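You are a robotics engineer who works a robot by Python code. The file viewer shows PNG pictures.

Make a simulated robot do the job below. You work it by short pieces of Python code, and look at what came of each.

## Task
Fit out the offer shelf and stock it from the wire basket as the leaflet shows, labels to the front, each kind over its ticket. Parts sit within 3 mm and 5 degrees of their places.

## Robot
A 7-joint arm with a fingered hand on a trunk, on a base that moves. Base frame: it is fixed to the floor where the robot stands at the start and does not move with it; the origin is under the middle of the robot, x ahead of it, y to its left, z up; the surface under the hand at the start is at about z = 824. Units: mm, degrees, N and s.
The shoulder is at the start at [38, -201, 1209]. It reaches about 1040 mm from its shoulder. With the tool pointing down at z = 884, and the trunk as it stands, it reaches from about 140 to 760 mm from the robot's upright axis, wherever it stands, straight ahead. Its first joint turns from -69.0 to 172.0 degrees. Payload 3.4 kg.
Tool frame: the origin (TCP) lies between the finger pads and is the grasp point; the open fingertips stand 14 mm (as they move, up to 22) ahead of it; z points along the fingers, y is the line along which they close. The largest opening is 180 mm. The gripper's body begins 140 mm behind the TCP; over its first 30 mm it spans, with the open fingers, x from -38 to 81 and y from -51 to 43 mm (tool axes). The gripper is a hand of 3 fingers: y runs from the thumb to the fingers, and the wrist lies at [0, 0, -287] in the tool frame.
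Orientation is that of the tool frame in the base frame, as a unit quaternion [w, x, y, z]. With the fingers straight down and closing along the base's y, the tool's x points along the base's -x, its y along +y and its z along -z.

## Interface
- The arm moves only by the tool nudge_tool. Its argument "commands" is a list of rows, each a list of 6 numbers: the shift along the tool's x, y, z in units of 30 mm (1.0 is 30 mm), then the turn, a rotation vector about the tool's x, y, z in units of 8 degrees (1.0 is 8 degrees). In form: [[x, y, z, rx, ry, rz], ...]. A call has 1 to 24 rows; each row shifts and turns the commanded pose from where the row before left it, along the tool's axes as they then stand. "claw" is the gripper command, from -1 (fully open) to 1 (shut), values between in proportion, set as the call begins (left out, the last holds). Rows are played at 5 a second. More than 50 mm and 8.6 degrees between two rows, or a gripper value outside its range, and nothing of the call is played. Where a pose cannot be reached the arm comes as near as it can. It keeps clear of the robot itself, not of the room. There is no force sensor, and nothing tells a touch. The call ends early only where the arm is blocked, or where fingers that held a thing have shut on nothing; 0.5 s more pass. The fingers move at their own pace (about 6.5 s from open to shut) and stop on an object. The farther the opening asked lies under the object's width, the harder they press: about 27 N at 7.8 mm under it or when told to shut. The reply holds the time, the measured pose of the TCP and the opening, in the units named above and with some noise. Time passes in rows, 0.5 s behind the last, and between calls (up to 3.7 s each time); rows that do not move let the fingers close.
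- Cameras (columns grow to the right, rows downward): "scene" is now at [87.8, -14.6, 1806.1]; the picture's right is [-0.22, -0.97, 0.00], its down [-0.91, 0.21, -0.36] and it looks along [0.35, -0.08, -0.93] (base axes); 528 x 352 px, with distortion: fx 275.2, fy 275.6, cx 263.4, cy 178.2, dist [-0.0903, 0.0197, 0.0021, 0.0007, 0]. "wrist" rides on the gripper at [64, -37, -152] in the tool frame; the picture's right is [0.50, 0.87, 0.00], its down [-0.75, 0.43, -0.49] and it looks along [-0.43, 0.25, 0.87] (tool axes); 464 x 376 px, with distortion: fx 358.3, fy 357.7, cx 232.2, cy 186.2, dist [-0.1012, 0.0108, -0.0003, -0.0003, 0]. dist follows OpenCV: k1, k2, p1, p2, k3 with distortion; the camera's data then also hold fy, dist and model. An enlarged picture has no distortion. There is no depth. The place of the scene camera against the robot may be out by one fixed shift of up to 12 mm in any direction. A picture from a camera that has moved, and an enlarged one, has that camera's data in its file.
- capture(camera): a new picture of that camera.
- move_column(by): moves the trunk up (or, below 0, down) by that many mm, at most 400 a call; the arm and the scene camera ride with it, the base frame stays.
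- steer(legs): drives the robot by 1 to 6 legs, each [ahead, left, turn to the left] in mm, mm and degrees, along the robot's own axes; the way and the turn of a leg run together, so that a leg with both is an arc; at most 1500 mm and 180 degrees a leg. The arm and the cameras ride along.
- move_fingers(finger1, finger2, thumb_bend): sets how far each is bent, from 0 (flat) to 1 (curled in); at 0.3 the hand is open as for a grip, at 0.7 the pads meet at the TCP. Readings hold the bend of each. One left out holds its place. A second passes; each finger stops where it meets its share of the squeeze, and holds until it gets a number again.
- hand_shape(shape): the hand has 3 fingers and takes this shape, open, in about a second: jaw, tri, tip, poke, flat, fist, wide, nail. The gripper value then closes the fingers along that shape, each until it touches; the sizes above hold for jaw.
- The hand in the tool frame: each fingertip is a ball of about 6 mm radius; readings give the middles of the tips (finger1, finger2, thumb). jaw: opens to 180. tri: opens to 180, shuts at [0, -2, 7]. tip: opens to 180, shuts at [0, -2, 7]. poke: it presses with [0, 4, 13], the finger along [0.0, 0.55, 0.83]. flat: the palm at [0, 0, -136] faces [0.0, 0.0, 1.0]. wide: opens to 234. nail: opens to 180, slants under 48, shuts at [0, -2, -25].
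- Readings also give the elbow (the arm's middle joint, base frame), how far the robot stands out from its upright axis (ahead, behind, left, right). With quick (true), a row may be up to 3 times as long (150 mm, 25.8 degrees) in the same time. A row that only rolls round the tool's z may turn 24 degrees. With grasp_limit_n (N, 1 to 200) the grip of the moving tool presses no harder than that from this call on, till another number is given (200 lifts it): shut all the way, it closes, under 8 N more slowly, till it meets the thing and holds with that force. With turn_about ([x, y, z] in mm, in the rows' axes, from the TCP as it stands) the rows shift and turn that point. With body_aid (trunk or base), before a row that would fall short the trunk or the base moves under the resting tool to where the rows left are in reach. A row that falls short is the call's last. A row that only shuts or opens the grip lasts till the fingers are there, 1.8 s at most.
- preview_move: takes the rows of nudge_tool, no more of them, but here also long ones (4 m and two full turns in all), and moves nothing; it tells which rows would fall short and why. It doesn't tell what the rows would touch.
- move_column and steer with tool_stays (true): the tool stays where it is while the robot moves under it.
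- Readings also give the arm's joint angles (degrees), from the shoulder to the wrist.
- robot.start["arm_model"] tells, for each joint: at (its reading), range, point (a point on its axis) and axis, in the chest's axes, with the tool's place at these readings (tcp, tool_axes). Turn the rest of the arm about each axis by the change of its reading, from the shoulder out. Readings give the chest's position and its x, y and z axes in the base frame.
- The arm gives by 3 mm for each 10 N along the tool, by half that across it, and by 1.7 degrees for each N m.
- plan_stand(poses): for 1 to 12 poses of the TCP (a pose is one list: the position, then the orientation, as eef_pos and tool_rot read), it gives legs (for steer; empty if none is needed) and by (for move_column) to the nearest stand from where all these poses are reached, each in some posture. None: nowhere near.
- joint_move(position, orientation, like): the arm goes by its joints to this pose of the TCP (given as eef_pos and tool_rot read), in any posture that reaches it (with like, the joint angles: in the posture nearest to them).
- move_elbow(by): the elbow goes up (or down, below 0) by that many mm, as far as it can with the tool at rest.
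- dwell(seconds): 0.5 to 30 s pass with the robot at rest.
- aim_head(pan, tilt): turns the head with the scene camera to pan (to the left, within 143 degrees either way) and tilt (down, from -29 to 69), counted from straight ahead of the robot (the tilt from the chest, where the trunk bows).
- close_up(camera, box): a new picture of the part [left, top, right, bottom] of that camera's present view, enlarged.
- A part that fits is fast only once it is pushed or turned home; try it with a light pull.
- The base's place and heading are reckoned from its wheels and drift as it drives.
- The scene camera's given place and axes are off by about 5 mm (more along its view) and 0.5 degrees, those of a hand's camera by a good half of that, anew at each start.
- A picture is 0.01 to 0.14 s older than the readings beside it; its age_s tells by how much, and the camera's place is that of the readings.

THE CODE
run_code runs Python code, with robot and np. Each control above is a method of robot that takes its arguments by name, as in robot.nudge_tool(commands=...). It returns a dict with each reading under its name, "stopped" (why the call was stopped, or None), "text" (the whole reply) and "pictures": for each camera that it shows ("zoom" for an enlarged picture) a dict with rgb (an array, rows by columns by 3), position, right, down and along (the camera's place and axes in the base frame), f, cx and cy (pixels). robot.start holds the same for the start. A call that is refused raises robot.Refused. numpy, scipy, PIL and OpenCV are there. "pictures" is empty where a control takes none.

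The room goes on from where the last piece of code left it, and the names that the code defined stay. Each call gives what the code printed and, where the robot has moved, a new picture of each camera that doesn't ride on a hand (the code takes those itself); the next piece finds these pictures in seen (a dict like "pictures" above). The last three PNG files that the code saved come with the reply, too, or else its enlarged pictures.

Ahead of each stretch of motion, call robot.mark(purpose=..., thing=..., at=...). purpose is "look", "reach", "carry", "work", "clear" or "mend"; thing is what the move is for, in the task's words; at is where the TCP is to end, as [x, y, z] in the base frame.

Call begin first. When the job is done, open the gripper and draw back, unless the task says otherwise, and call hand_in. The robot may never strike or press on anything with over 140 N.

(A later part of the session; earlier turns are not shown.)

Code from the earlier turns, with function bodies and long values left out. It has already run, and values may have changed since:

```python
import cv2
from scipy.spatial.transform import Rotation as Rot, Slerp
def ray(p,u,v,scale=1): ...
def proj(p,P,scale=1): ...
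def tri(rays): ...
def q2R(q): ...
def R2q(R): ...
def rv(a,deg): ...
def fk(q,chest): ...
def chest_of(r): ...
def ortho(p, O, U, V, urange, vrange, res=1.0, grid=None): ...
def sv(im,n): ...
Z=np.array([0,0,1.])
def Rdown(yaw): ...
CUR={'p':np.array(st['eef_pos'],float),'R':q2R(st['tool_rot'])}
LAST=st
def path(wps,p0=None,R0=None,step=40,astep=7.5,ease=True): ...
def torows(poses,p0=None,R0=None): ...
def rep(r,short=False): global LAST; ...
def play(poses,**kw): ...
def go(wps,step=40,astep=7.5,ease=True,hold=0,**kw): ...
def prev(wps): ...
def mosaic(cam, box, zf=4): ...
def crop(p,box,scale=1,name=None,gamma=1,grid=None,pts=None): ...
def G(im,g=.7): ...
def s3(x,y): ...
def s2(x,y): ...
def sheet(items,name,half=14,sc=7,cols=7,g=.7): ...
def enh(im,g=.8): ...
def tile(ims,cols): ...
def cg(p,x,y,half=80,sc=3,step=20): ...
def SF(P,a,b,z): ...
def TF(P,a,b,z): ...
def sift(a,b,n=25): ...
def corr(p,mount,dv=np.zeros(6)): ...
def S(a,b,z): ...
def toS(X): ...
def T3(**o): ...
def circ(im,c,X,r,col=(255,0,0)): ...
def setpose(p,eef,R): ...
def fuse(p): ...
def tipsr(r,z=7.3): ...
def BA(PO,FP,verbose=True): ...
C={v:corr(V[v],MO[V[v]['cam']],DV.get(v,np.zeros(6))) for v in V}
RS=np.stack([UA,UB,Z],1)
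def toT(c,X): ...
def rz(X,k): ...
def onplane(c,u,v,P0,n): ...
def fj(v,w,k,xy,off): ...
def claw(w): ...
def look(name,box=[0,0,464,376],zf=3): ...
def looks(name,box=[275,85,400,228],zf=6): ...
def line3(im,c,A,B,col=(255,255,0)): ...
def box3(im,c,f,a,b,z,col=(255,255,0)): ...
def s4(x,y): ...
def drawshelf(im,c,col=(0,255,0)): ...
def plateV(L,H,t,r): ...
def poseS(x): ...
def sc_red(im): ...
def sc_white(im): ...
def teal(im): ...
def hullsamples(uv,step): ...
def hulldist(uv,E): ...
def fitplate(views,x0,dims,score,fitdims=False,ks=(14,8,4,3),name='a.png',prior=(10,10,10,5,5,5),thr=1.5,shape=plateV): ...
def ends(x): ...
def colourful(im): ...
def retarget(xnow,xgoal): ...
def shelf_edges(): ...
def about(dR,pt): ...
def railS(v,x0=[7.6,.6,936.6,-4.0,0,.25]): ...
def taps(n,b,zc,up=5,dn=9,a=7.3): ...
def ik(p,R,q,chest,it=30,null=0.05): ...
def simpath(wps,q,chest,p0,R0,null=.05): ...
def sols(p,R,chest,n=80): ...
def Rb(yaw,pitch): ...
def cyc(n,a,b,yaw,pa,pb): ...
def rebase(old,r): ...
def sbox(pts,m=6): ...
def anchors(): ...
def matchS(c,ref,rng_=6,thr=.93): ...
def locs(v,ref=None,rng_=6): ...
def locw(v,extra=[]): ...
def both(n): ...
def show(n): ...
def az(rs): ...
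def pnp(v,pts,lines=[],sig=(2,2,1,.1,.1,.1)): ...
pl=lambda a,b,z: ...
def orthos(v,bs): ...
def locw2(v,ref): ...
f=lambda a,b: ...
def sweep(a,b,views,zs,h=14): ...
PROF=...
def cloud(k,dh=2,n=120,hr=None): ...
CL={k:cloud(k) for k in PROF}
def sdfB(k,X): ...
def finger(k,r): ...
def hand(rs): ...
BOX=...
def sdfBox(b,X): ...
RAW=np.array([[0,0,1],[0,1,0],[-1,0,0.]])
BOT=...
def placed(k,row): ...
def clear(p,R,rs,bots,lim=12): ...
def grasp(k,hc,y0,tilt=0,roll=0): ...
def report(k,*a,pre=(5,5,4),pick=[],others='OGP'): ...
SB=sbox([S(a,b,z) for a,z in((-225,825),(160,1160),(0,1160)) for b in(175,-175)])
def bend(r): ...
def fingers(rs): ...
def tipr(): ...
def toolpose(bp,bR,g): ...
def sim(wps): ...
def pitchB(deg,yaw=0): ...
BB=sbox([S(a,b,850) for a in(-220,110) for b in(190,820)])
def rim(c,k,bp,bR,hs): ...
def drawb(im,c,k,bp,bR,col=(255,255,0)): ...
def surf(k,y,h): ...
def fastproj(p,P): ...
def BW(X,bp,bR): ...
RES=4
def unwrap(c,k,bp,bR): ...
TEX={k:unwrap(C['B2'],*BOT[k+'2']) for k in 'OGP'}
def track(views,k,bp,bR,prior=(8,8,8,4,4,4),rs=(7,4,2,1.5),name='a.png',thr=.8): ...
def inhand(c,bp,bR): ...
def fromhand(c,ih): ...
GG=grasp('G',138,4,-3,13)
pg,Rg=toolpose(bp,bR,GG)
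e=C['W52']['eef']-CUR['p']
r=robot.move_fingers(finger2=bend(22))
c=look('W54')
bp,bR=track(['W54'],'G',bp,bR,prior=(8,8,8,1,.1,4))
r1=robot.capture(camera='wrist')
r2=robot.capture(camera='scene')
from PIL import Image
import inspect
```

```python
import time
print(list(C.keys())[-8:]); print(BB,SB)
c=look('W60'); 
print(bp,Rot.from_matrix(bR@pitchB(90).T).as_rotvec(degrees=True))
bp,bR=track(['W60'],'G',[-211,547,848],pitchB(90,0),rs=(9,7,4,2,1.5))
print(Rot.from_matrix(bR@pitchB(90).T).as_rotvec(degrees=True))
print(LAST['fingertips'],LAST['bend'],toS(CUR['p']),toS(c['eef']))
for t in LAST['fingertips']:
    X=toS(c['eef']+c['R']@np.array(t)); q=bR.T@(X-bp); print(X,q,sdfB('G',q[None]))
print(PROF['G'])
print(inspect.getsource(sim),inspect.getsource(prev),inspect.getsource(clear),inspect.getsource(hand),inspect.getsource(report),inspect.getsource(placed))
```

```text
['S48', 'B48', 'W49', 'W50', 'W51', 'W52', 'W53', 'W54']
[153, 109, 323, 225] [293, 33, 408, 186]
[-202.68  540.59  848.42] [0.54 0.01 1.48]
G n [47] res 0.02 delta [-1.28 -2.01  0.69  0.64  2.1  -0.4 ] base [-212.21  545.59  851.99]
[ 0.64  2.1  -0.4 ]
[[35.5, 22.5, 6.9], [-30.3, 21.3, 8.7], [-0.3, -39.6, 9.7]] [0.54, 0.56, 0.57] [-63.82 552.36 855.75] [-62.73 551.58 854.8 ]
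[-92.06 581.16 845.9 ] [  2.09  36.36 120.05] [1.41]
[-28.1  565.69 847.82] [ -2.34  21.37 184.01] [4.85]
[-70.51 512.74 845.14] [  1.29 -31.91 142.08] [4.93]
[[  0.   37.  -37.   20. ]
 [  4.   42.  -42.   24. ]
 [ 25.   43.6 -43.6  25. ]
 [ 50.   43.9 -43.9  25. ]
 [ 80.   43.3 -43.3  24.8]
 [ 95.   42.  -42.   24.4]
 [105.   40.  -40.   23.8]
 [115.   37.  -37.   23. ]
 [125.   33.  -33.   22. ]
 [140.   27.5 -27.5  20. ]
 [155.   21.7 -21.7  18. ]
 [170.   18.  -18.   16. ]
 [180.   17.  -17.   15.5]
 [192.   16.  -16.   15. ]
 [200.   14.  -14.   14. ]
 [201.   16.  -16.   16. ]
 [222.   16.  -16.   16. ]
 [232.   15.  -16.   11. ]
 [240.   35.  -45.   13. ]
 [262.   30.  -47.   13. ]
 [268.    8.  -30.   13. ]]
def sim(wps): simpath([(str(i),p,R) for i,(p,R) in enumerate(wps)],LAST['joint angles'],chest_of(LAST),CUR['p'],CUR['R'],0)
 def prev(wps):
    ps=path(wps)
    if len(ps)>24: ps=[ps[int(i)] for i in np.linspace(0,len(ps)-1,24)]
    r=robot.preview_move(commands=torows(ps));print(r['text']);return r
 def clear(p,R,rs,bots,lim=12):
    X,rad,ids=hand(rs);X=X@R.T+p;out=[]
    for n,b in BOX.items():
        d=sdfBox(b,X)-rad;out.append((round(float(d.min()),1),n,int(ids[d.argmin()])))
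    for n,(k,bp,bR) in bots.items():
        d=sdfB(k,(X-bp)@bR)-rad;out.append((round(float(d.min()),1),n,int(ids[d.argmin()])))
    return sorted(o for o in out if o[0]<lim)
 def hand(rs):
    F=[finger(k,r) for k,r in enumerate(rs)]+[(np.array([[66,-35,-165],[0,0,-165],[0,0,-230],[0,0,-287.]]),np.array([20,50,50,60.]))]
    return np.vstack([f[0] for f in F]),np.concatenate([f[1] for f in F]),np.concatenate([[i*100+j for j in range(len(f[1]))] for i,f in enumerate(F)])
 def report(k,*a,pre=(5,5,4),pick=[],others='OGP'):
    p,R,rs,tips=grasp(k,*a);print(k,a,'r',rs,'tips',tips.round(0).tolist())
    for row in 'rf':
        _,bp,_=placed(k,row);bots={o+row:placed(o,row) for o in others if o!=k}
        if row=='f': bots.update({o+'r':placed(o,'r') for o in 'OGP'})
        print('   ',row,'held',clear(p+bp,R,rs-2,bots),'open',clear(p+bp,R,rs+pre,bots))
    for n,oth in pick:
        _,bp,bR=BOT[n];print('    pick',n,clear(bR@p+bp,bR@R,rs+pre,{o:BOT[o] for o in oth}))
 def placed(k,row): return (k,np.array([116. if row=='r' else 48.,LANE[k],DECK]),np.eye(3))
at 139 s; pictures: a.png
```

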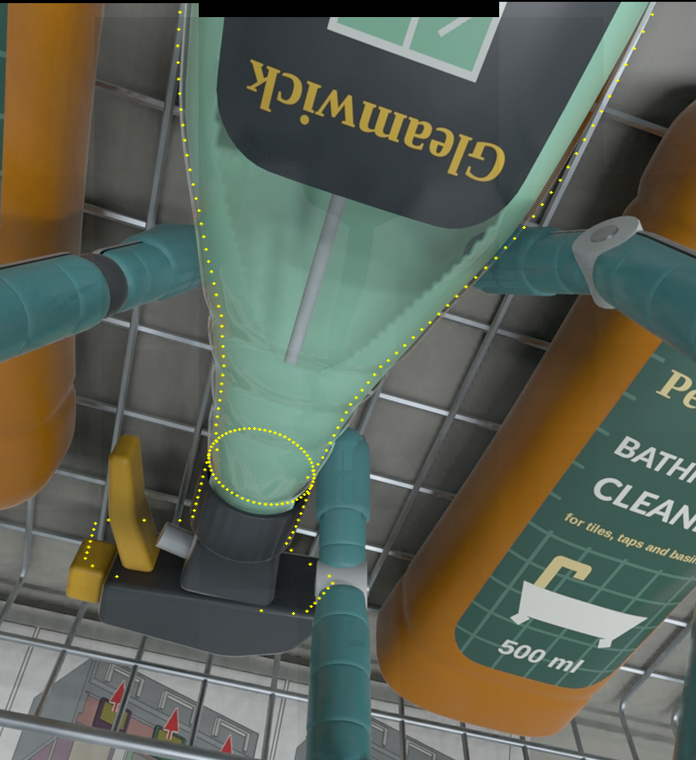

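```python
print(BOX)
bpN=np.array([-211.7,545.6,848.5]);bRN=pitchB(90,-0.4)
cmdc=dict(eef=CUR['p'],R=CUR['R'])
off=toS(c['eef'])-toS(CUR['p'])
IH=inhand(cmdc,bpN,bRN)   # relative to commanded pose
def tool_for(bp,bR,ih):
    R=RS@bR@ih[1].T;return S(*bp)-R@ih[0],R
def standpose(th,ae,b,dz,yaw=0,zf=823.5,rr=4):
    bR=pitchB(th,yaw);e=np.array([25-rr,0,rr])
    return np.array([ae+rr,b,zf+rr+dz])-bR@e,bR
plan=[(80,-195,0),(70,-175,0),(60,-155,0),(50,-135,0),(40,-115,0.5),(30,-97,2),(20,-80,10),(10,-62,30),(3,-50,70),(0,-40,120)]
wps=[]
for th,ae,dz in plan:
    b_,R_=standpose(th,ae,545.6,dz);p,R=tool_for(b_,R_,IH);wps.append((p,R))
    X,rad,ids=hand(tipr());X=np.array([toS(p+R@x) for x in X])
    cl=BW(CL['G'][::20],b_,R_)
    cl=np.array([toS(x) for x in cl])
    print(th,toS(p),'hand low',(X[:,2]-rad).min().round(0),'bottle a',cl[:,0].min().round(0),cl[:,0].max().round(0),'z',cl[:,2].min().round(1))
wps2=[tool_for(np.array(x,float),np.eye(3),IH) for x in [(-50,450,965),(20,200,975),(100,20,975),(114,0,960),(116,0,878)]]
sim(wps+wps2)
```

```text
{'wallL': ((0, 160), (157.4, 163.4), (800, 939)), 'wallR': ((0, 160), (-163.4, -157.4), (800, 939)), 'back': ((154, 160), (-163, 163), (800, 1009)), 'rail': ((6, 10), (-157, 157), (800, 927)), 'divL': ((11, 153), (51.2, 55.2), (800, 953.3)), 'divR': ((11, 153), (-55.2, -51.2), (800, 953.3)), 'deck': ((0, 160), (-163, 163), (800, 878)), 'ledge': ((-14, 0), (-157, 157), (800, 863)), 'rimL': ((-215, 95), (797, 803), (800, 874)), 'rimR': ((-215, 95), (192, 197), (800, 874)), 'rimF': ((-219, -214), (192, 803), (800, 874)), 'rimB': ((87, 93), (192, 803), (800, 874))}
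80 [-54.27 553.39 880.29] hand low 860.0 bottle a -202.0 67.0 z 827.0
70 [-45.51 553.39 903.23] hand low 878.0 bottle a -188.0 74.0 z 827.0
60 [-40.57 553.39 923.87] hand low 895.0 bottle a -174.0 73.0 z 827.1
50 [-38.98 553.39 941.59] hand low 909.0 bottle a -159.0 65.0 z 827.1
40 [-40.19 553.39 956.33] hand low 921.0 bottle a -144.0 51.0 z 826.9
30 [-45.55 553.39 968.18] hand low 930.0 bottle a -130.0 31.0 z 827.6
20 [-53.35 553.39 982.31] hand low 939.0 bottle a -116.0 5.0 z 834.8
10 [ -60.84  553.39 1004.04] hand low 933.0 bottle a -100.0 -22.0 z 854.1
3 [ -66.68  553.39 1042.61] hand low 951.0 bottle a -88.0 -40.0 z 893.7
0 [ -64.25  553.39 1091.32] hand low 991.0 bottle a -79.0 -35.0 z 943.5
0          [ 59.  19. -84. 104.  47. -90.   1.] err 0.0 worst 0.0 elbow [-276.  224. 1148.]
1          [ 59.  21. -87. 110.  36. -90.   6.] err 0.0 worst 0.0 elbow [-281.  212. 1147.]
2          [ 58.  22. -91. 114.  24. -90.  11.] err 0.0 worst 0.0 elbow [-287.  203. 1143.]
3          [ 57.  23. -95. 117.  11. -91.  15.] err 0.0 worst 0.0 elbow [-294.  197. 1136.]
4          [  55.   24. -100.  118.   -2.  -92.   19.] err 0.0 worst 0.0 elbow [-302.  195. 1127.]
5          [  54.   23. -105.  116.  -16.  -93.   23.] err 0.0 worst 0.0 elbow [-310.  195. 1117.]
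6          [  53.   23. -110.  113.  -28.  -95.   27.] err 0.0 worst 0.0 elbow [-315.  198. 1108.]
7          [  52.   22. -113.  110.  -39.  -98.   30.] err 0.0 worst 0.0 elbow [-317.  204. 1103.]
8          [  53.   22. -114.  111.  -45. -101.   30.] err 0.0 worst 0.0 elbow [-312.  206. 1108.]
9          [  56.   22. -113.  114.  -45. -103.   26.] err 0.0 worst 0.0 elbow [-300.  204. 1123.]
10         [  60.   38. -114.  123.  -47.  -97.   30.] err 0.0 worst 0.0 elbow [-332.  109. 1167.]
11         [  72.   72. -116.  114.  -56.  -60.   57.] err 0.0 worst 0.0 elbow [-478.  -28. 1280.]
12         [  78.   75. -112.   83.  -79.  -38.   93.] err 0.0 worst 0.0 elbow [-488.  -33. 1300.]
13         [  77.   72. -113.   77.  -84.  -38.  100.] err 0.0 worst 0.0 elbow [-472.  -28. 1295.]
14         [  69.   64. -115.   66.  -84.  -47.  105.] err 0.0 worst 0.0 elbow [-435.   -7. 1258.]
at 139 s; pictures: none, as the robot has not moved
```

```python
robot.mark(purpose='carry',thing='glass cleaner bottle',at=wps2[-1][0].round(0).tolist())
go(wps[:6],step=18,astep=5.5)
c=look('W61')
IH60=inhand(C['W60'],bp,bR)
b0,R0_=fromhand(c,IH60)
bp1,bR1=track(['W61'],'G',b0,R0_,rs=(9,7,4,2,1.5))
print(tipr(),LAST['fingertips'])
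def contacts(c,k,bp,bR):
    for t in LAST['fingertips']:
        X=toS(c['eef']+c['R']@np.array(t)); q=bR.T@(X-bp); print('   tip',q,sdfB(k,q[None]))
contacts(c,'G',bp1,bR1)
```

```text
t 143.0 pos [514.7, 196.9, 967.9] err [ 0.56  0.99 -0.28] aerr [-0.07  0.13 -0.32] w 56.0 stop None
   q [53.6, 22.8, -104.9, 115.9, -15.7, -93.7, 22.8] tips [[37.9, 19.4, 7.1], [-28.1, 19.4, 8.8], [-0.3, -39.6, 9.7]] elbow [198.1, -110.8, 1118.4] chest [-32.1, 262.5, 1342.7]
G n [27] res 0.02 delta [-5.41 -3.06 -2.85 -1.22  2.7  -0.65] base [-128.62  542.53  836.83]
[42.52 34.04 39.6 ] [[37.9, 19.4, 7.1], [-28.1, 19.4, 8.8], [-0.3, -39.6, 9.7]]
   tip [  3.27  36.55 123.03] [2.77]
   tip [ -4.03  21.83 186.98] [5.84]
   tip [  2.25 -29.49 147.21] [4.56]
at 143 s; pictures: scene, a.png
```

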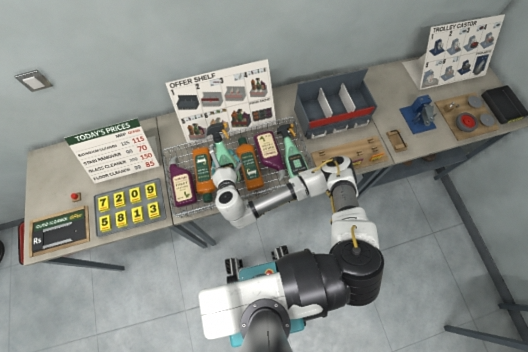

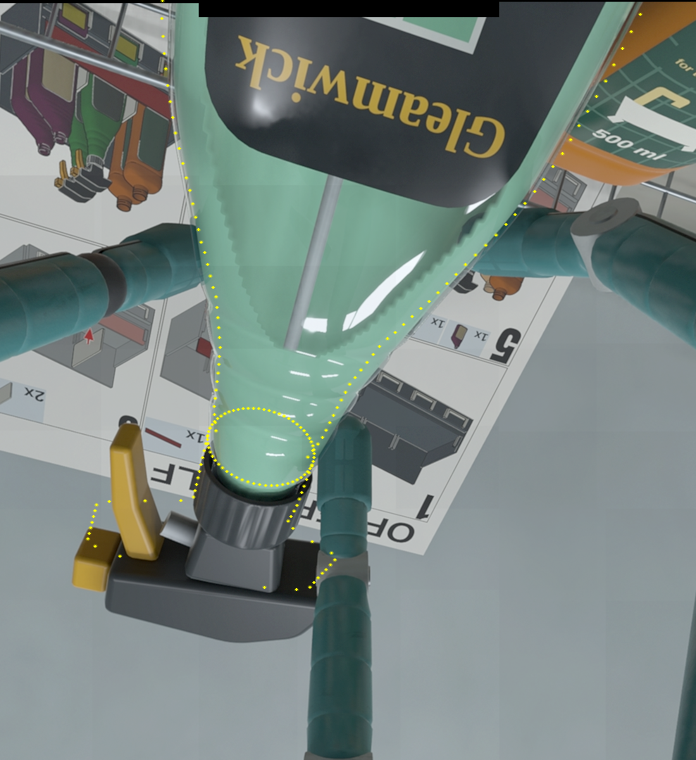

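```python
r=robot.move_fingers(thumb_bend=bend(24));rep(r,1);print(r['text'])
c=look('W62')
bp2,bR2=track(['W62'],'G',bp1,bR1,rs=(9,7,4,2,1.5))
print(tipr(),LAST['fingertips']);contacts(c,'G',bp2,bR2)
```

```text
t 144.4 pos [515.6, 197.6, 968.4] err [1.46 1.69 0.22] aerr [-0.17 -0.13 -0.24] w 53.4 stop None
time_s: 144.4
eef_pos: [515.6, 197.6, 968.4]
tool_rot: [0.523, 0.155, 0.838, 0.009]
width: 53.4
shape: fingers
bend: [0.53, 0.6, 0.59]
fingertips: [[36.8, 24.2, 7.0], [-24.1, 17.2, 9.2], [0.1, -33.7, 8.8]]
joint angles: [53.7, 22.7, -104.9, 115.8, -15.8, -93.7, 22.7]
elbow: [199.6, -112.4, 1115.2]
trunk travel left (down, up): [-447.0, 95.0]
robot x, y, heading: [-37.4, 263.5, -12.1]
stands out: [584.0, 285.0, 258.0, 393.0]
chest position: [-32.1, 262.5, 1342.8]
chest axes: [[0.9778, -0.2096, -0.0076], [0.2096, 0.9778, 0.0026], [0.0069, -0.0042, 1.0]]
head pan, tilt: [-12.9, 68.8]
G n [1] res -1.00 delta [0. 0. 0. 0. 0. 0.] base [-128.62  542.53  836.83]
[43.97 29.47 33.7 ] [[36.8, 24.2, 7.0], [-24.1, 17.2, 9.2], [0.1, -33.7, 8.8]]
   tip [  3.04  41.72 126.29] [8.69]
   tip [ -3.06  21.37 183.83] [4.95]
   tip [  1.27 -22.89 149.21] [-1.07]
at 144 s; pictures: scene, a.png
```

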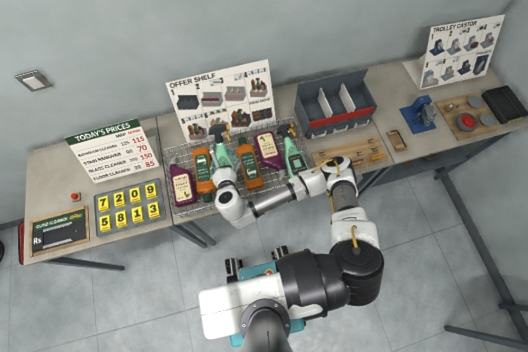

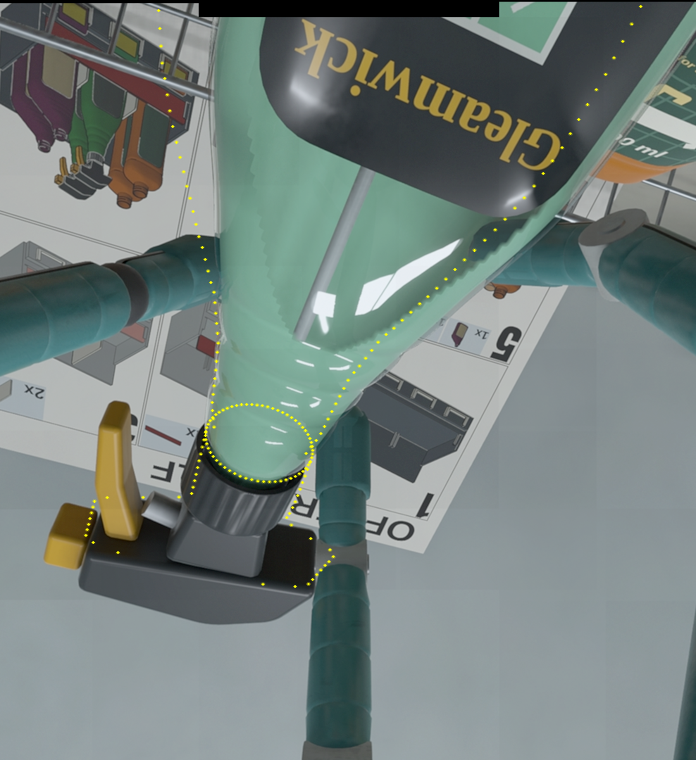

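```python
import io,contextlib
def perturb(bp,bR,dx=(0,0,0),rot=(0,0,0),h=140):
    dR=Rot.from_rotvec(np.radians(rot)).as_matrix();R=bR@dR
    return bp+bR@np.array(dx,float)+bR@[0,0,h]-R@[0,0,h],R
def labscore(v,k,bp,bR):
    U=unwrap(C[v],k,bp,bR);ok=U.sum(2)>0
    if ok.mean()<.15:return -1
    a=cv2.GaussianBlur(cv2.cvtColor(U,7).astype('f4'),(0,0),RES*1.5);T=cv2.GaussianBlur(cv2.cvtColor(TEX[k],7).astype('f4'),(0,0),RES*1.5)
    ok=cv2.erode(ok.astype('u1'),np.ones((RES*6,RES*6)))>0
    return np.corrcoef(a[ok],T[ok])[0,1]
def seek(v,k,bp,bR,hs=(-12,-6,0,6,12),ys=(-8,-4,0,4,8),rolls=(-9,-6,-3,0,3,6,9)):
    best=max((labscore(v,k,*perturb(bp,bR,(0,y,h),(ro,0,0))),y,h,ro) for y in ys for h in hs for ro in rolls);print('seek',best)
    return perturb(bp,bR,(0,best[1],best[2]),(best[3],0,0))
t0=time.time()
b0,R0_=seek('W62','G',bp1,bR1);print(time.time()-t0)
looks('B62',BB)
bp2,bR2=track(['W62','B62'],'G',b0,R0_,rs=(9,7,4,2,1.5))
contacts(C['W62'],'G',bp2,bR2)
print(Rot.from_matrix(bR2).as_euler('ZYX',degrees=True))
```

```text
seek (np.float64(0.7053026458026742), 8, 0, 3)
8.58094072341919
G n [27, 2] res 0.05 delta [-2.49  0.2  -0.3   1.2  -1.55 -1.26] base [-128.89  560.72  835.11]
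   tip [  5.7   33.93 125.08] [1.43]
   tip [  1.25  18.37 184.25] [1.8]
   tip [  4.97 -28.58 153.27] [6.29]
[-1.24 33.58  3.09]
at 144 s; pictures: a.png
```

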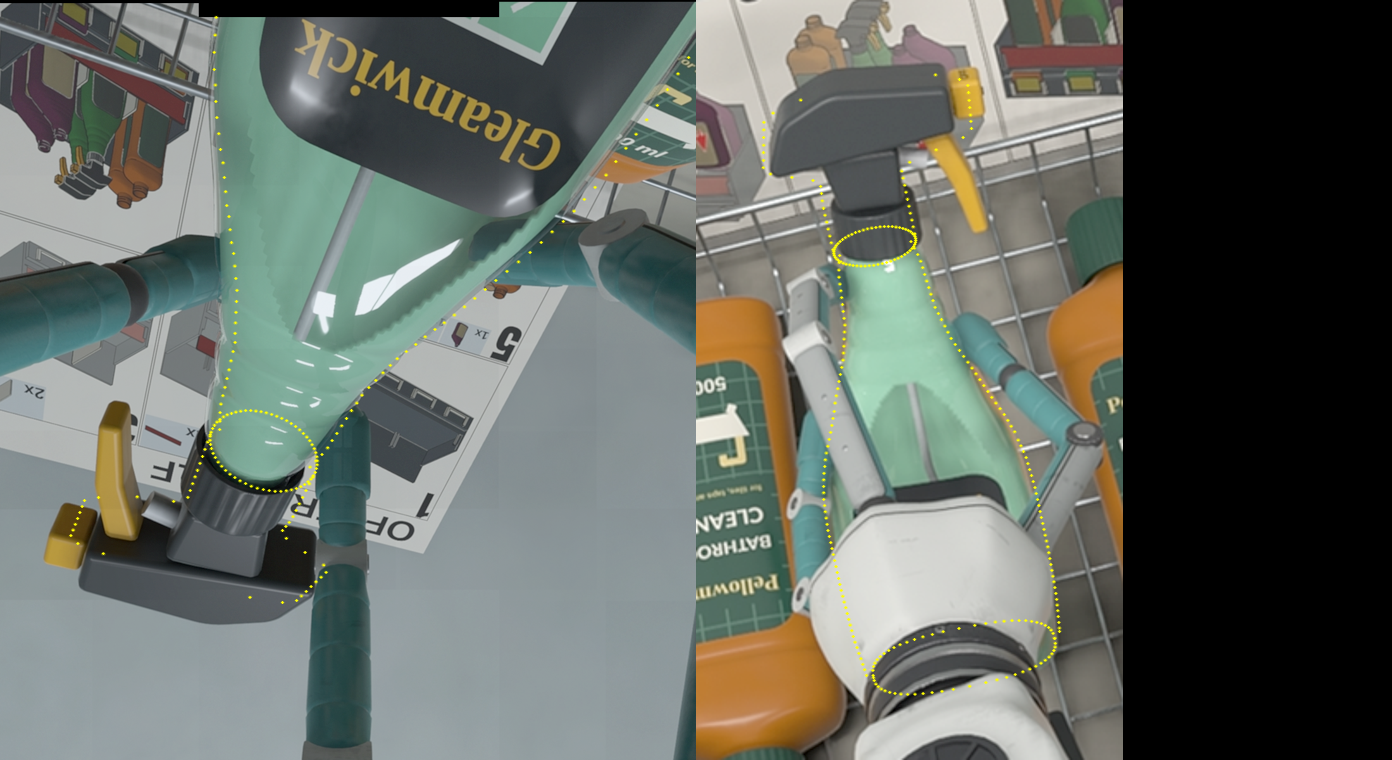

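```python
def yblobs(c):
    hsv=cv2.cvtColor(c['rgb'],cv2.COLOR_RGB2HSV).astype(int)
    m=((hsv[...,0]>=17)&(hsv[...,0]<=27)&(hsv[...,1]>150)&(hsv[...,2]>45)).astype('u1')
    m=cv2.morphologyEx(m,cv2.MORPH_OPEN,np.ones((7,7)))
    return m
ims=[]
for v in ['W49','W50','W51','W53','W60','W62']:
    im=G(C[v]['rgb']).copy();m=yblobs(C[v]);cs,_=cv2.findContours(m,0,1);cv2.drawContours(im,cs,-1,(255,0,0),2);print(v,im.shape,toS(C[v]['eef']))
    ims.append(cv2.resize(im,None,fx=.4,fy=.4,interpolation=cv2.INTER_AREA))
sv(tile(ims,3),'a.png')
print(RAW['G1'] if isinstance(RAW,dict) else RAW, BOT['G1'])
print([k for k in C if k[0]=='B'])
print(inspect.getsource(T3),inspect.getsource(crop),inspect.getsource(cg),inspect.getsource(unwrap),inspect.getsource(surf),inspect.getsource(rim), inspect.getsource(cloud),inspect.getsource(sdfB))
```

```text
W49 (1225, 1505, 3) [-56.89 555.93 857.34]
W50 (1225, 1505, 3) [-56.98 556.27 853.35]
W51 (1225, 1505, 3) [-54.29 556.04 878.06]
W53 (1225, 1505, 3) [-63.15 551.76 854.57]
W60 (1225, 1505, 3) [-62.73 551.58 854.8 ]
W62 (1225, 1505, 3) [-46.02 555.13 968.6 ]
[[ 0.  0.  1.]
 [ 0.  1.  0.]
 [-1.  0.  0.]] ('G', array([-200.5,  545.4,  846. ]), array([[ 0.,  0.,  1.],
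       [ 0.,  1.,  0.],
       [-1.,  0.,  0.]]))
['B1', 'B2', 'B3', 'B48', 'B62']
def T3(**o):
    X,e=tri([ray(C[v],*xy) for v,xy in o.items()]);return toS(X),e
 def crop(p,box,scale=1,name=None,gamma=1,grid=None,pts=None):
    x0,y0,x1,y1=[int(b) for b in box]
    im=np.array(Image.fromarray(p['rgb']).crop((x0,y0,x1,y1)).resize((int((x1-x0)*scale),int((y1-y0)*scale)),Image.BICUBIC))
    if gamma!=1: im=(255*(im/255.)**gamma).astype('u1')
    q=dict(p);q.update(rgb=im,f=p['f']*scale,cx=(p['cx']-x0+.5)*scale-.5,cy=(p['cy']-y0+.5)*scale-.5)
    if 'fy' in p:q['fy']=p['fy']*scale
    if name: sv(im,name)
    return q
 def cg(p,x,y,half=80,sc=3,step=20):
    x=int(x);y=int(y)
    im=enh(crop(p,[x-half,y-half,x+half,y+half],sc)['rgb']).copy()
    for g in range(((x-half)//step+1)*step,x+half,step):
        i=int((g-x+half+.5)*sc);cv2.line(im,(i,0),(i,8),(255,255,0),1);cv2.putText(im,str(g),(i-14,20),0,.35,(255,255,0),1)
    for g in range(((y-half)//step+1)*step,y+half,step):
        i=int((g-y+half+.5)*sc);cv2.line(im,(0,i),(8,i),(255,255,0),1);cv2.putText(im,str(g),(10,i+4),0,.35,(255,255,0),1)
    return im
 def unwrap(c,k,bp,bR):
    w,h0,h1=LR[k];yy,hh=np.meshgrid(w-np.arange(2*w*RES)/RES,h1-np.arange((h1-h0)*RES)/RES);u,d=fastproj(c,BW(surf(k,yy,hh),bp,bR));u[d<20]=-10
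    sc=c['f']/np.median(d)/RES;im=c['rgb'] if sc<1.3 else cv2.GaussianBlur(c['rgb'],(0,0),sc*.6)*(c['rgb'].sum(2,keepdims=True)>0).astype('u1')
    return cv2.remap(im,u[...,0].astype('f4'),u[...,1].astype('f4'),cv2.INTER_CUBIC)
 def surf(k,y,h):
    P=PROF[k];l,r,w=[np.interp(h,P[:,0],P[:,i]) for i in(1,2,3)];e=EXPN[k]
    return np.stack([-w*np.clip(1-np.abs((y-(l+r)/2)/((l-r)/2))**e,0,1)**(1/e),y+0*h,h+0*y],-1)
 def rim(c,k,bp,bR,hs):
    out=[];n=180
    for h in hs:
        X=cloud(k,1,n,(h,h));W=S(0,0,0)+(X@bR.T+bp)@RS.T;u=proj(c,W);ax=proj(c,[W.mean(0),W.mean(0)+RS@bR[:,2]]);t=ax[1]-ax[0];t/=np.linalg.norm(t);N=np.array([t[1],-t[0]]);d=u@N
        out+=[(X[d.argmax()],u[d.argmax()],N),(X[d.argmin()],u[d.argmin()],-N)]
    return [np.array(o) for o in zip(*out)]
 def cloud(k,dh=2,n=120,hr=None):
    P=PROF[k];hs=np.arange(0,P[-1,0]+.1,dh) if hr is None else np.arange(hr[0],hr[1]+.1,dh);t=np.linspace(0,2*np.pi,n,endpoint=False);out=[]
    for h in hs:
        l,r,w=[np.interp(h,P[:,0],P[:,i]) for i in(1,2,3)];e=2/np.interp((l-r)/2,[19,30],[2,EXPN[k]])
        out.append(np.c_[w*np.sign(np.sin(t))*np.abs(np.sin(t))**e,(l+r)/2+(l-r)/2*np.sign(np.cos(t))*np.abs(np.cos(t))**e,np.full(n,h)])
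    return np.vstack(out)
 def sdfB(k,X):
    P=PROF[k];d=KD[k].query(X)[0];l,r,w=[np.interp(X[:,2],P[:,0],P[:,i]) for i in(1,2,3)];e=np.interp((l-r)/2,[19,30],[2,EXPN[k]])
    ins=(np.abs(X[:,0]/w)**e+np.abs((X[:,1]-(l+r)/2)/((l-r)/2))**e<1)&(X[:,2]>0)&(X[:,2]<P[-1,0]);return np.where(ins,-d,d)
at 144 s; pictures: a.png
```

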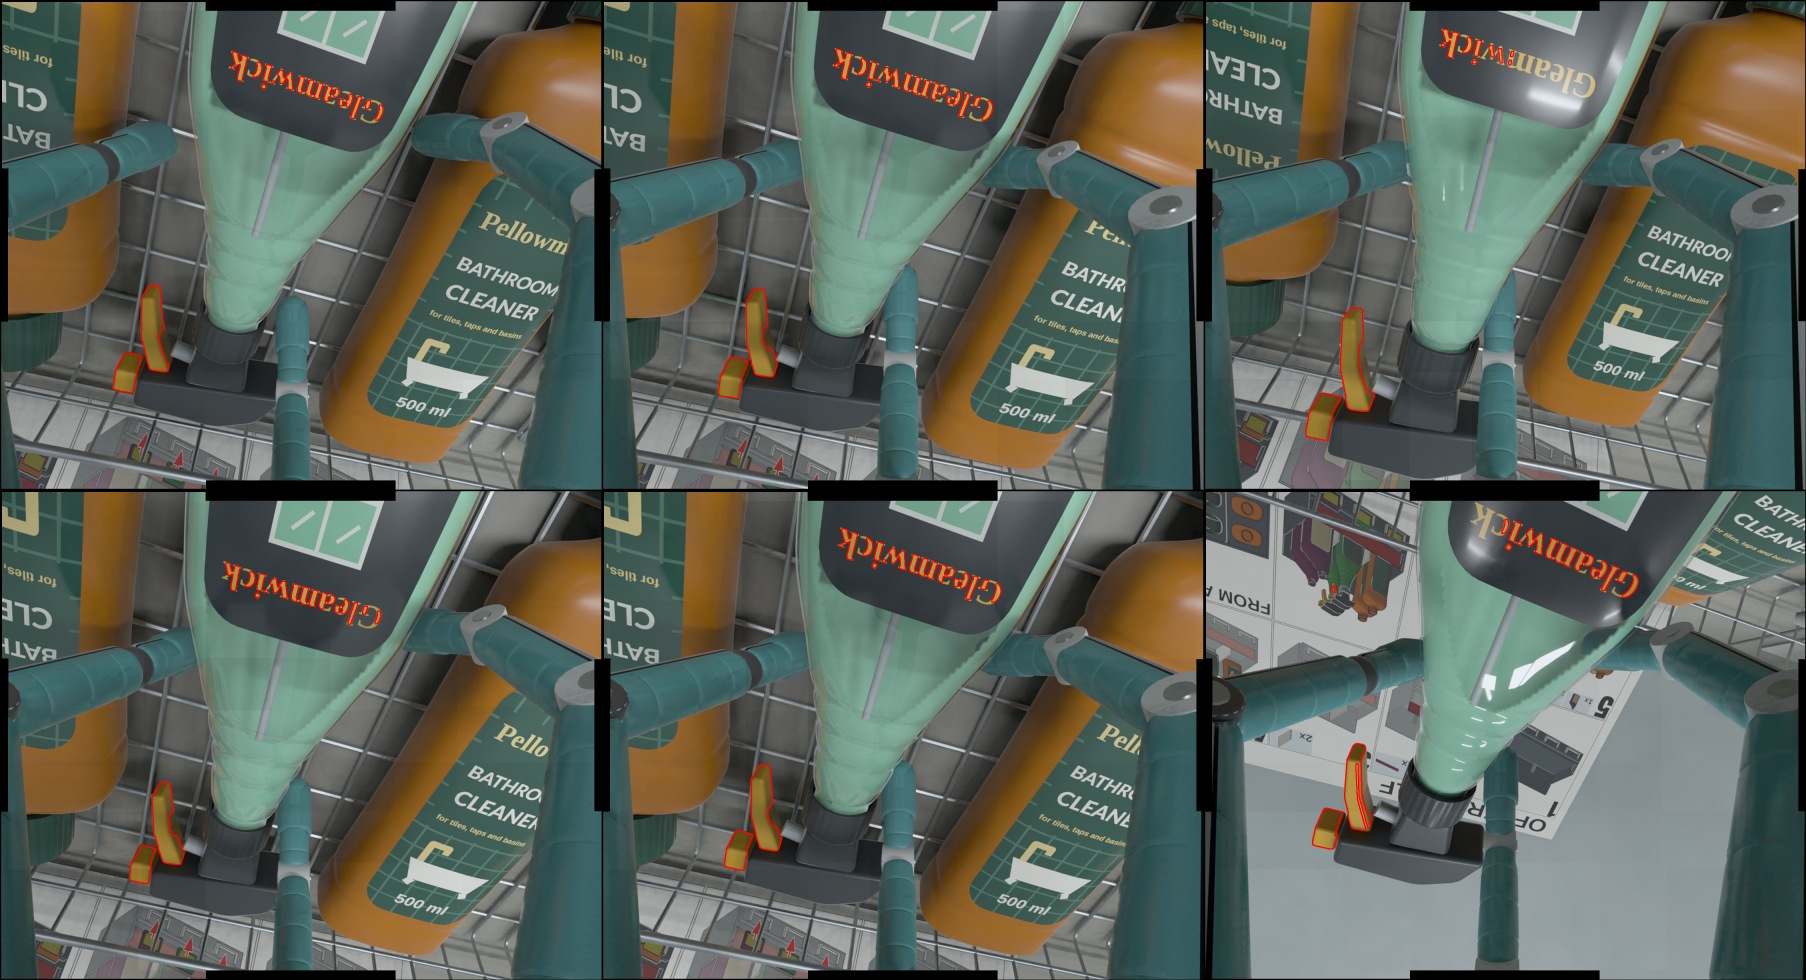

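```python
src=inspect.getsource(track)
src=src.replace("def track(views,k,bp,bR,prior=(8,8,8,4,4,4),","def track(views,k,bp,bR,prior=(8,8,8,4,4,4),kp=(),").replace("            return np.concatenate(out)","            for v,X,O in kp:\n                u,d=fastproj(C[v],BW(np.array([X],float),p,R));out.append(((u-O)*d[:,None]/C[v]['f']).ravel()/1.5);out+= [out[-1]]*25\n            return np.concatenate(out)")
TRACKSRC=src;exec(src)
def nozzle(v,bp,bR,X=(0,-46,254)):
    c=C[v];u,d=fastproj(c,BW(np.array([X],float),bp,bR));s=c['f']/d[0]
    hsv=cv2.cvtColor(c['rgb'],cv2.COLOR_RGB2HSV).astype(int)
    m=((hsv[...,0]>=16)&(hsv[...,0]<=28)&(hsv[...,1]>140)&(hsv[...,2]>40)).astype('u1');n=max(3,int(2*s))
    m=cv2.morphologyEx(cv2.morphologyEx(m,cv2.MORPH_CLOSE,np.ones((3,3))),cv2.MORPH_OPEN,np.ones((n|1,n|1)))
    cs,_=cv2.findContours(m,0,1);best=[]
    for q in cs:
        M=cv2.moments(cv2.convexHull(q));A=M['m00']/s/s
        if 120<A<480: ce=np.array([M['m10'],M['m01']])/M['m00'];best.append((np.linalg.norm(ce-u[0])/s,A,ce))
    b=min(best,key=lambda t:t[0]);print('  nozzle',v,'d %.1f area %.0f'%b[:2],b[2]);return b[2]
def onplane(v,uv,bp,bR,x=0):
    o,d=ray(C[v],*uv);o=bR.T@(toS(o)-bp);d=bR.T@RS.T@d;return o+d*(x-o[0])/d[0]
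for v,st in [('W49',(-200.5,547,847.5)),('W53',(-202.7,541,847.5)),('W60',(-212,545.6,847.5))]:
    b_,R_=track([v],'G',np.array(st,float),pitchB(90),prior=(8,8,8,.02,.02,4),name=None)
    print(onplane(v,nozzle(v,b_,R_),b_,R_))
for v in ['B48','B1','B2','B3']:
  for nme in ['G1','G2']:
    try:
        b_,R_=track([v],'G',BOT[nme][1],pitchB(90),prior=(8,8,.02,.02,.02,4),name=None)
        print(v,nme,onplane(v,nozzle(v,b_,R_),b_,R_))
    except Exception as e: print(v,nme,e)
```

```text
G n [57] res 0.03 delta [ 0.79 -0.46  0.61  0.    0.   -0.2 ] base [-199.71  546.86  848.11]
  nozzle W49 d 4.8 area 222 [318.19 932.3 ]
[  0.   -43.01 259.01]
G n [66] res 0.04 delta [-0.01  1.71  0.92  0.    0.    1.38] base [-202.68  540.54  848.43]
  nozzle W53 d 4.9 area 209 [356.46 936.07]
[  0.   -42.3  258.23]
G n [46] res 0.03 delta [ 0.58 -0.85  1.14  0.    0.   -0.52] base [-211.41  545.57  848.64]
  nozzle W60 d 4.5 area 214 [340.78 900.96]
[  0.   -43.11 258.69]
G n [191] res 0.02 delta [ 2.84  1.58  0.    0.   -0.   -0.11] base [-197.66  547.16  846.  ]
  nozzle B48 d 47.3 area 439 [464.1  274.36]
B48 G1 [  0.   -22.17 208.12]
G n [98] res 0.03 delta [ 1.34  1.94 -0.    0.   -0.   -0.15] base [-199.06  252.97  846.  ]
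  nozzle B48 d 170.3 area 383 [713.09 289.54]
B48 G2 [  0.    99.86 145.5 ]
G n [190] res 0.04 delta [ 0.16  0.48  0.    0.   -0.    0.22] base [-200.34  545.54  846.  ]
  nozzle B1 d 5.8 area 242 [570.11 147.56]
B1 G1 [  0.   -42.09 259.22]
G n [191] res 0.02 delta [-0.13  0.62  0.    0.   -0.    0.1 ] base [-200.53  251.27  846.  ]
  nozzle B1 d 5.8 area 205 [1024.66  116.78]
B1 G2 [  0.   -42.53 259.12]
G n [190] res 0.05 delta [ 0.07 -0.01  0.    0.   -0.    0.24] base [-200.43  545.01  845.99]
  nozzle B2 d 5.9 area 236 [579.81 586.34]
B2 G1 [ -0.   -41.99 259.16]
G n [191] res 0.02 delta [-0.29  0.08  0.   -0.   -0.    0.  ] base [-200.69  250.88  846.  ]
  nozzle B2 d 5.8 area 209 [1035.04  555.22]
B2 G2 [  0.   -42.37 258.94]
G n [190] res 0.04 delta [-0.02  0.93  0.    0.   -0.    0.28] base [-200.51  545.89  846.  ]
  nozzle B3 d 6.0 area 250 [547.27 249.19]
B3 G1 [  0.   -41.83 259.12]
G n [191] res 0.03 delta [ 0.02  1.16  0.    0.   -0.    0.21] base [-200.38  251.62  845.99]
  nozzle B3 d 5.8 area 221 [985.11 137.7 ]
B3 G2 [  0.   -42.33 259.  ]
at 144 s; pictures: none, as the robot has not moved
```

```python
NZ=np.array([0,-42.6,258.8])
def eul(R): return Rot.from_matrix(R).as_euler('ZYX',degrees=True)
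for v,st in [('W61',(bp1,bR1)),('W62',(bp2,bR2))]:
    kp=[(v,NZ,nozzle(v,*st,NZ))]
    b_,R_=track([v],'G',*st,kp=kp,name=None);print(eul(R_),b_+R_@NZ)
kp.append(('B62',NZ,nozzle('B62',b_,R_,NZ)))
print(T3(W62=kp[0][2],B62=kp[1][2]))
bp2,bR2=track(['W62','B62'],'G',b_,R_,kp=kp);print(eul(bR2),bp2+bR2@NZ)
contacts(C['W62'],'G',bp2,bR2)
print('lowest',(CL['G']@bR2.T+bp2)[:,2].min())
```

```text
nozzle W61 d 8.7 area 227 [348.78 883.78]
G n [27] res 0.01 delta [ 1.01 -0.04  0.97 -0.28 -3.14  0.01] base [-123.5   542.1   835.09]
[-0.96 31.96 -1.68] [  13.49  504.81 1055.62]
  nozzle W62 d 5.3 area 232 [309.11 847.42]
G n [28] res 0.01 delta [-2.13 -1.49  0.63 -0.91  0.49 -2.96] base [-131.31  560.62  836.07]
[-4.82 34.02  1.96] [   7.74  497.26 1049.24]
  nozzle B62 d 1.0 area 207 [463.44 117.13]
(array([   8.02,  497.66, 1049.33]), [0.49, 0.49])
G n [27, 2] res 0.05 delta [ 0.2   0.03 -0.05 -0.11 -0.03  0.08] base [-131.09  560.44  835.98]
[-4.81 33.98  1.84] [   7.96  497.68 1049.33]
   tip [  5.56  36.26 125.13] [3.38]
   tip [  1.63  21.23 184.47] [4.68]
   tip [  7.94 -25.84 154.13] [4.79]
lowest 824.6735987079962
at 144 s; pictures: a.png
```

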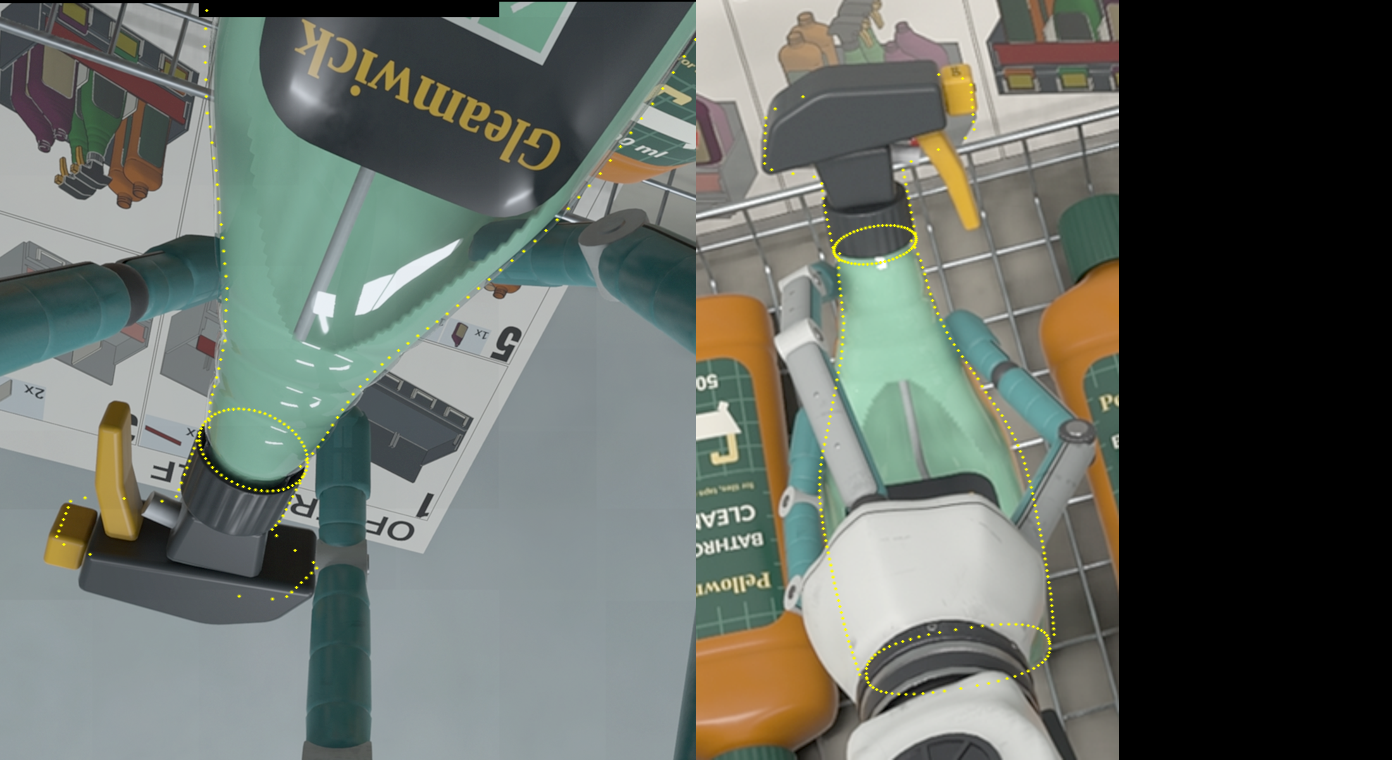

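```python
def cmdview(v): return dict(eef=C[v]['eef'],R=C[v]['R'])
IH=inhand(dict(eef=CUR['p'],R=CUR['R']),bp2,bR2);IHm=inhand(C['W62'],bp2,bR2)
wps=[tool_for(*standpose(th,ae,b,dz,yaw),IH) for th,ae,b,dz,yaw in [(25,-95,556,1.5,-3),(15,-76,552,5,-2),(6,-60,549,13,0),(2,-54,548,22,0)]]
for p,R in wps: print(toS(p))
go(wps,step=14,astep=4.5,hold=2)
def held(n,k='G',sview=None,**kw):
    global IHm,bp,bR,IH
    c=look(n);b0,R0_=fromhand(c,IHm);vs=[n]
    kp=[(n,NZ,nozzle(n,b0,R0_,NZ))] if k=='G' else []
    if labscore(n,k,b0,R0_)<.4: b0,R0_=seek(n,k,b0,R0_)
    if sview: vs.append(sview)
    bp,bR=track(vs,k,b0,R0_,kp=kp,**kw);print('  eul',eul(bR),'lowest %.1f'%(CL[k]@bR.T+bp)[:,2].min(),'r',tipr());contacts(c,k,bp,bR)
    IHm=inhand(c,bp,bR);IH=inhand(dict(eef=CUR['p'],R=CUR['R']),bp,bR)
held('W63')
```

```text
[-47.42 558.92 978.15]
[-55.02 556.61 986.91]
[-63.55 554.2  995.64]
[ -68.36  553.2  1003.74]
t 147.2 pos [491.1, 199.8, 1003.3] err [-0.47  0.65 -0.44] aerr [-0.52 -0.25  0.03] w 46.3 stop None
   q [52.2, 22.2, -119.3, 102.2, -52.3, -96.8, 33.5] tips [[41.0, 24.3, 7.3], [-12.0, 13.1, 6.8], [-0.2, -20.6, 6.8]] elbow [188.9, -110.6, 1102.7] chest [-32.3, 262.3, 1342.4]
  nozzle W63 d 16.0 area 226 [321.46 769.28]
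seek (np.float64(0.5437485393358382), 0, -12, 6)
G n [0] res 0.00 delta [ 1.74  3.23 -1.33 -2.26  1.42  0.51] base [-72.56 559.57 832.34]
  eul [0.76 3.24 3.28] lowest 829.8 r [47.66 16.94 20.6 ]
   tip [  3.62  31.27 132.17] [0.98]
   tip [ -3.2   16.36 183.81] [0.2]
   tip [  0.94 -16.35 170.11] [-1.63]
at 147 s; pictures: scene, a.png
```

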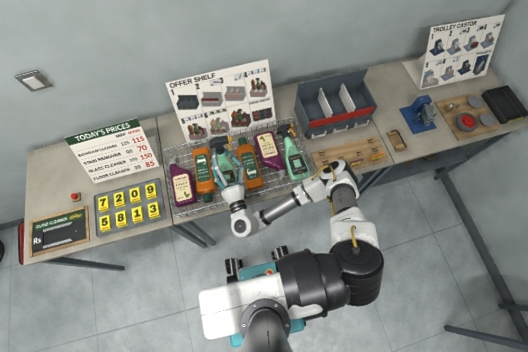

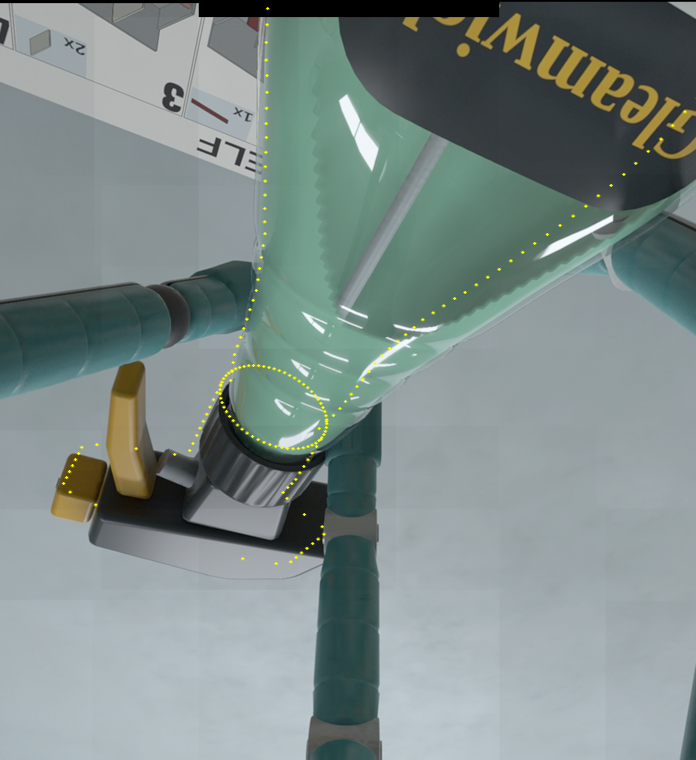

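```python
looks('B63',BB)
b0,R0_=bp+[-22,0,-8],np.eye(3)
kp=[('W63',NZ,nozzle('W63',b0,R0_,NZ)),('B63',NZ,nozzle('B63',b0,R0_,NZ))]
X,e=T3(W63=kp[0][2],B63=kp[1][2]);print(X,e)
best=max((labscore('W63','G',X+[dx,0,dz]-rv(Z,y)@NZ,rv(Z,y)),y,dx,dz) for y in range(-24,25,3) for dx in(-3,0,3) for dz in(-2,0,2));print(best)
R0_=rv(Z,best[1]);b0=X+[best[2],0,best[3]]-R0_@NZ
bp,bR=track(['W63','B63'],'G',b0,R0_,kp=kp);print(eul(bR));contacts(C['W63'],'G',bp,bR)
sv(G(C['B63']['rgb']),'b.png')
```

```text
nozzle W63 d 27.2 area 161 [321.35 769.37]
  nozzle B63 d 4.0 area 192 [470.75 236.09]
[ -81.54  508.94 1061.65] [4.17, 4.17]
(-1, 24, 3, 2)
G n [0, 0] res 0.04 delta [-1.42 -0.7  -2.75  1.03 -0.9  -0.3 ] base [-95.87 548.77 802.13]
[23.7  -1.24  0.58]
   tip [ 48.72  19.58 162.33] [34.51]
   tip [ 39.25   5.2  213.7 ] [23.6]
   tip [ 29.49 -25.58 198.45] [23.31]
at 147 s; pictures: a.png, b.png
```

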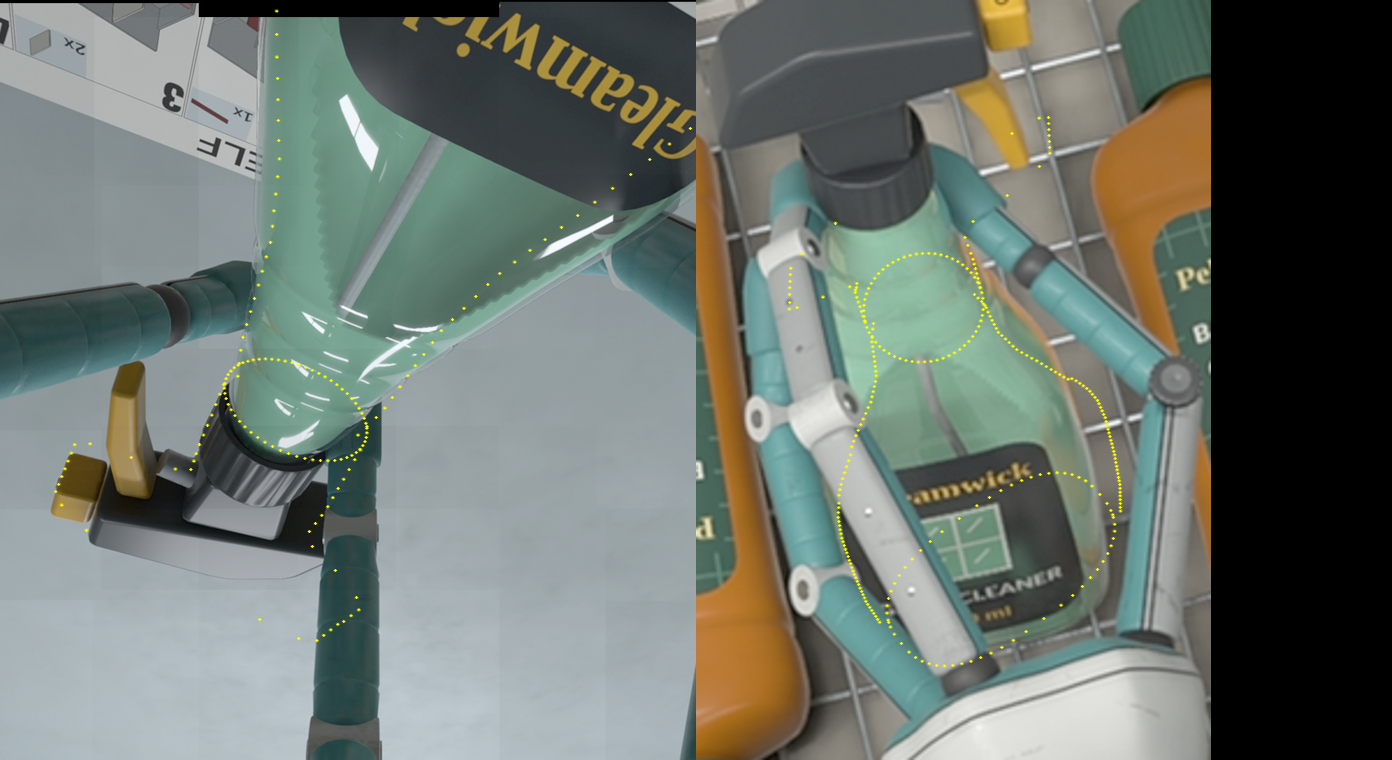

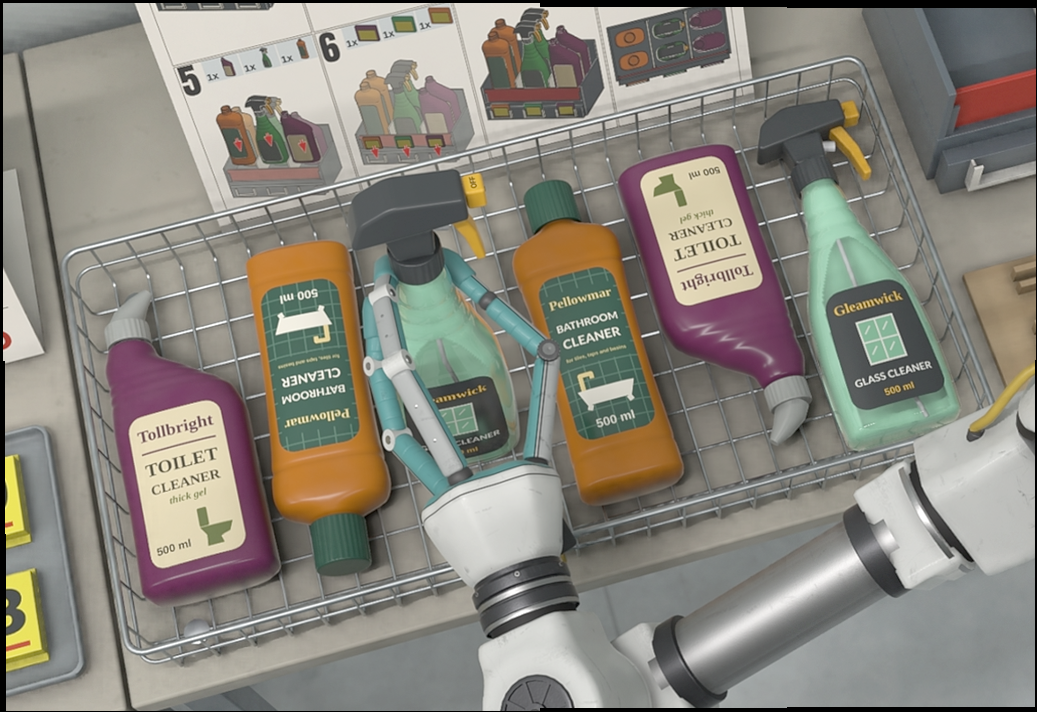

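```python
kp[1]=('B63',NZ,np.array([474,189.5]))
X,e=T3(W63=kp[0][2],B63=kp[1][2]);print(X,e)
def fromeul(*e): return Rot.from_euler('ZYX',e,degrees=True).as_matrix()
best=max((labscore('W63','G',X-fromeul(y,p,r)@NZ,fromeul(y,p,r)),y,p,r) for y in range(-12,13,4) for p in range(0,15,2) for r in range(-2,11,2));print(best)
R0_=fromeul(*best[1:]);b0=X-R0_@NZ
bp,bR=track(['W63','B63'],'G',b0,R0_,kp=kp);print(eul(bR),(CL['G']@bR.T+bp)[:,2].min());contacts(C['W63'],'G',bp,bR)
```

```text
[ -62.92  503.5  1081.84] [0.55, 0.55]
(np.float64(0.8293686417497856), 8, 8, 4)
G n [20, 97] res 0.10 delta [-1.12 -0.2  -0.84 -1.96  3.15 -9.82] base [-111.78  557.91  828.99]
[-2.13 11.24  2.18] 824.6605531299565
   tip [ 21.51  32.73 142.49] [12.94]
   tip [  8.59  16.61 192.57] [3.]
   tip [ 16.43 -15.59 179.27] [6.46]
at 147 s; pictures: a.png
```

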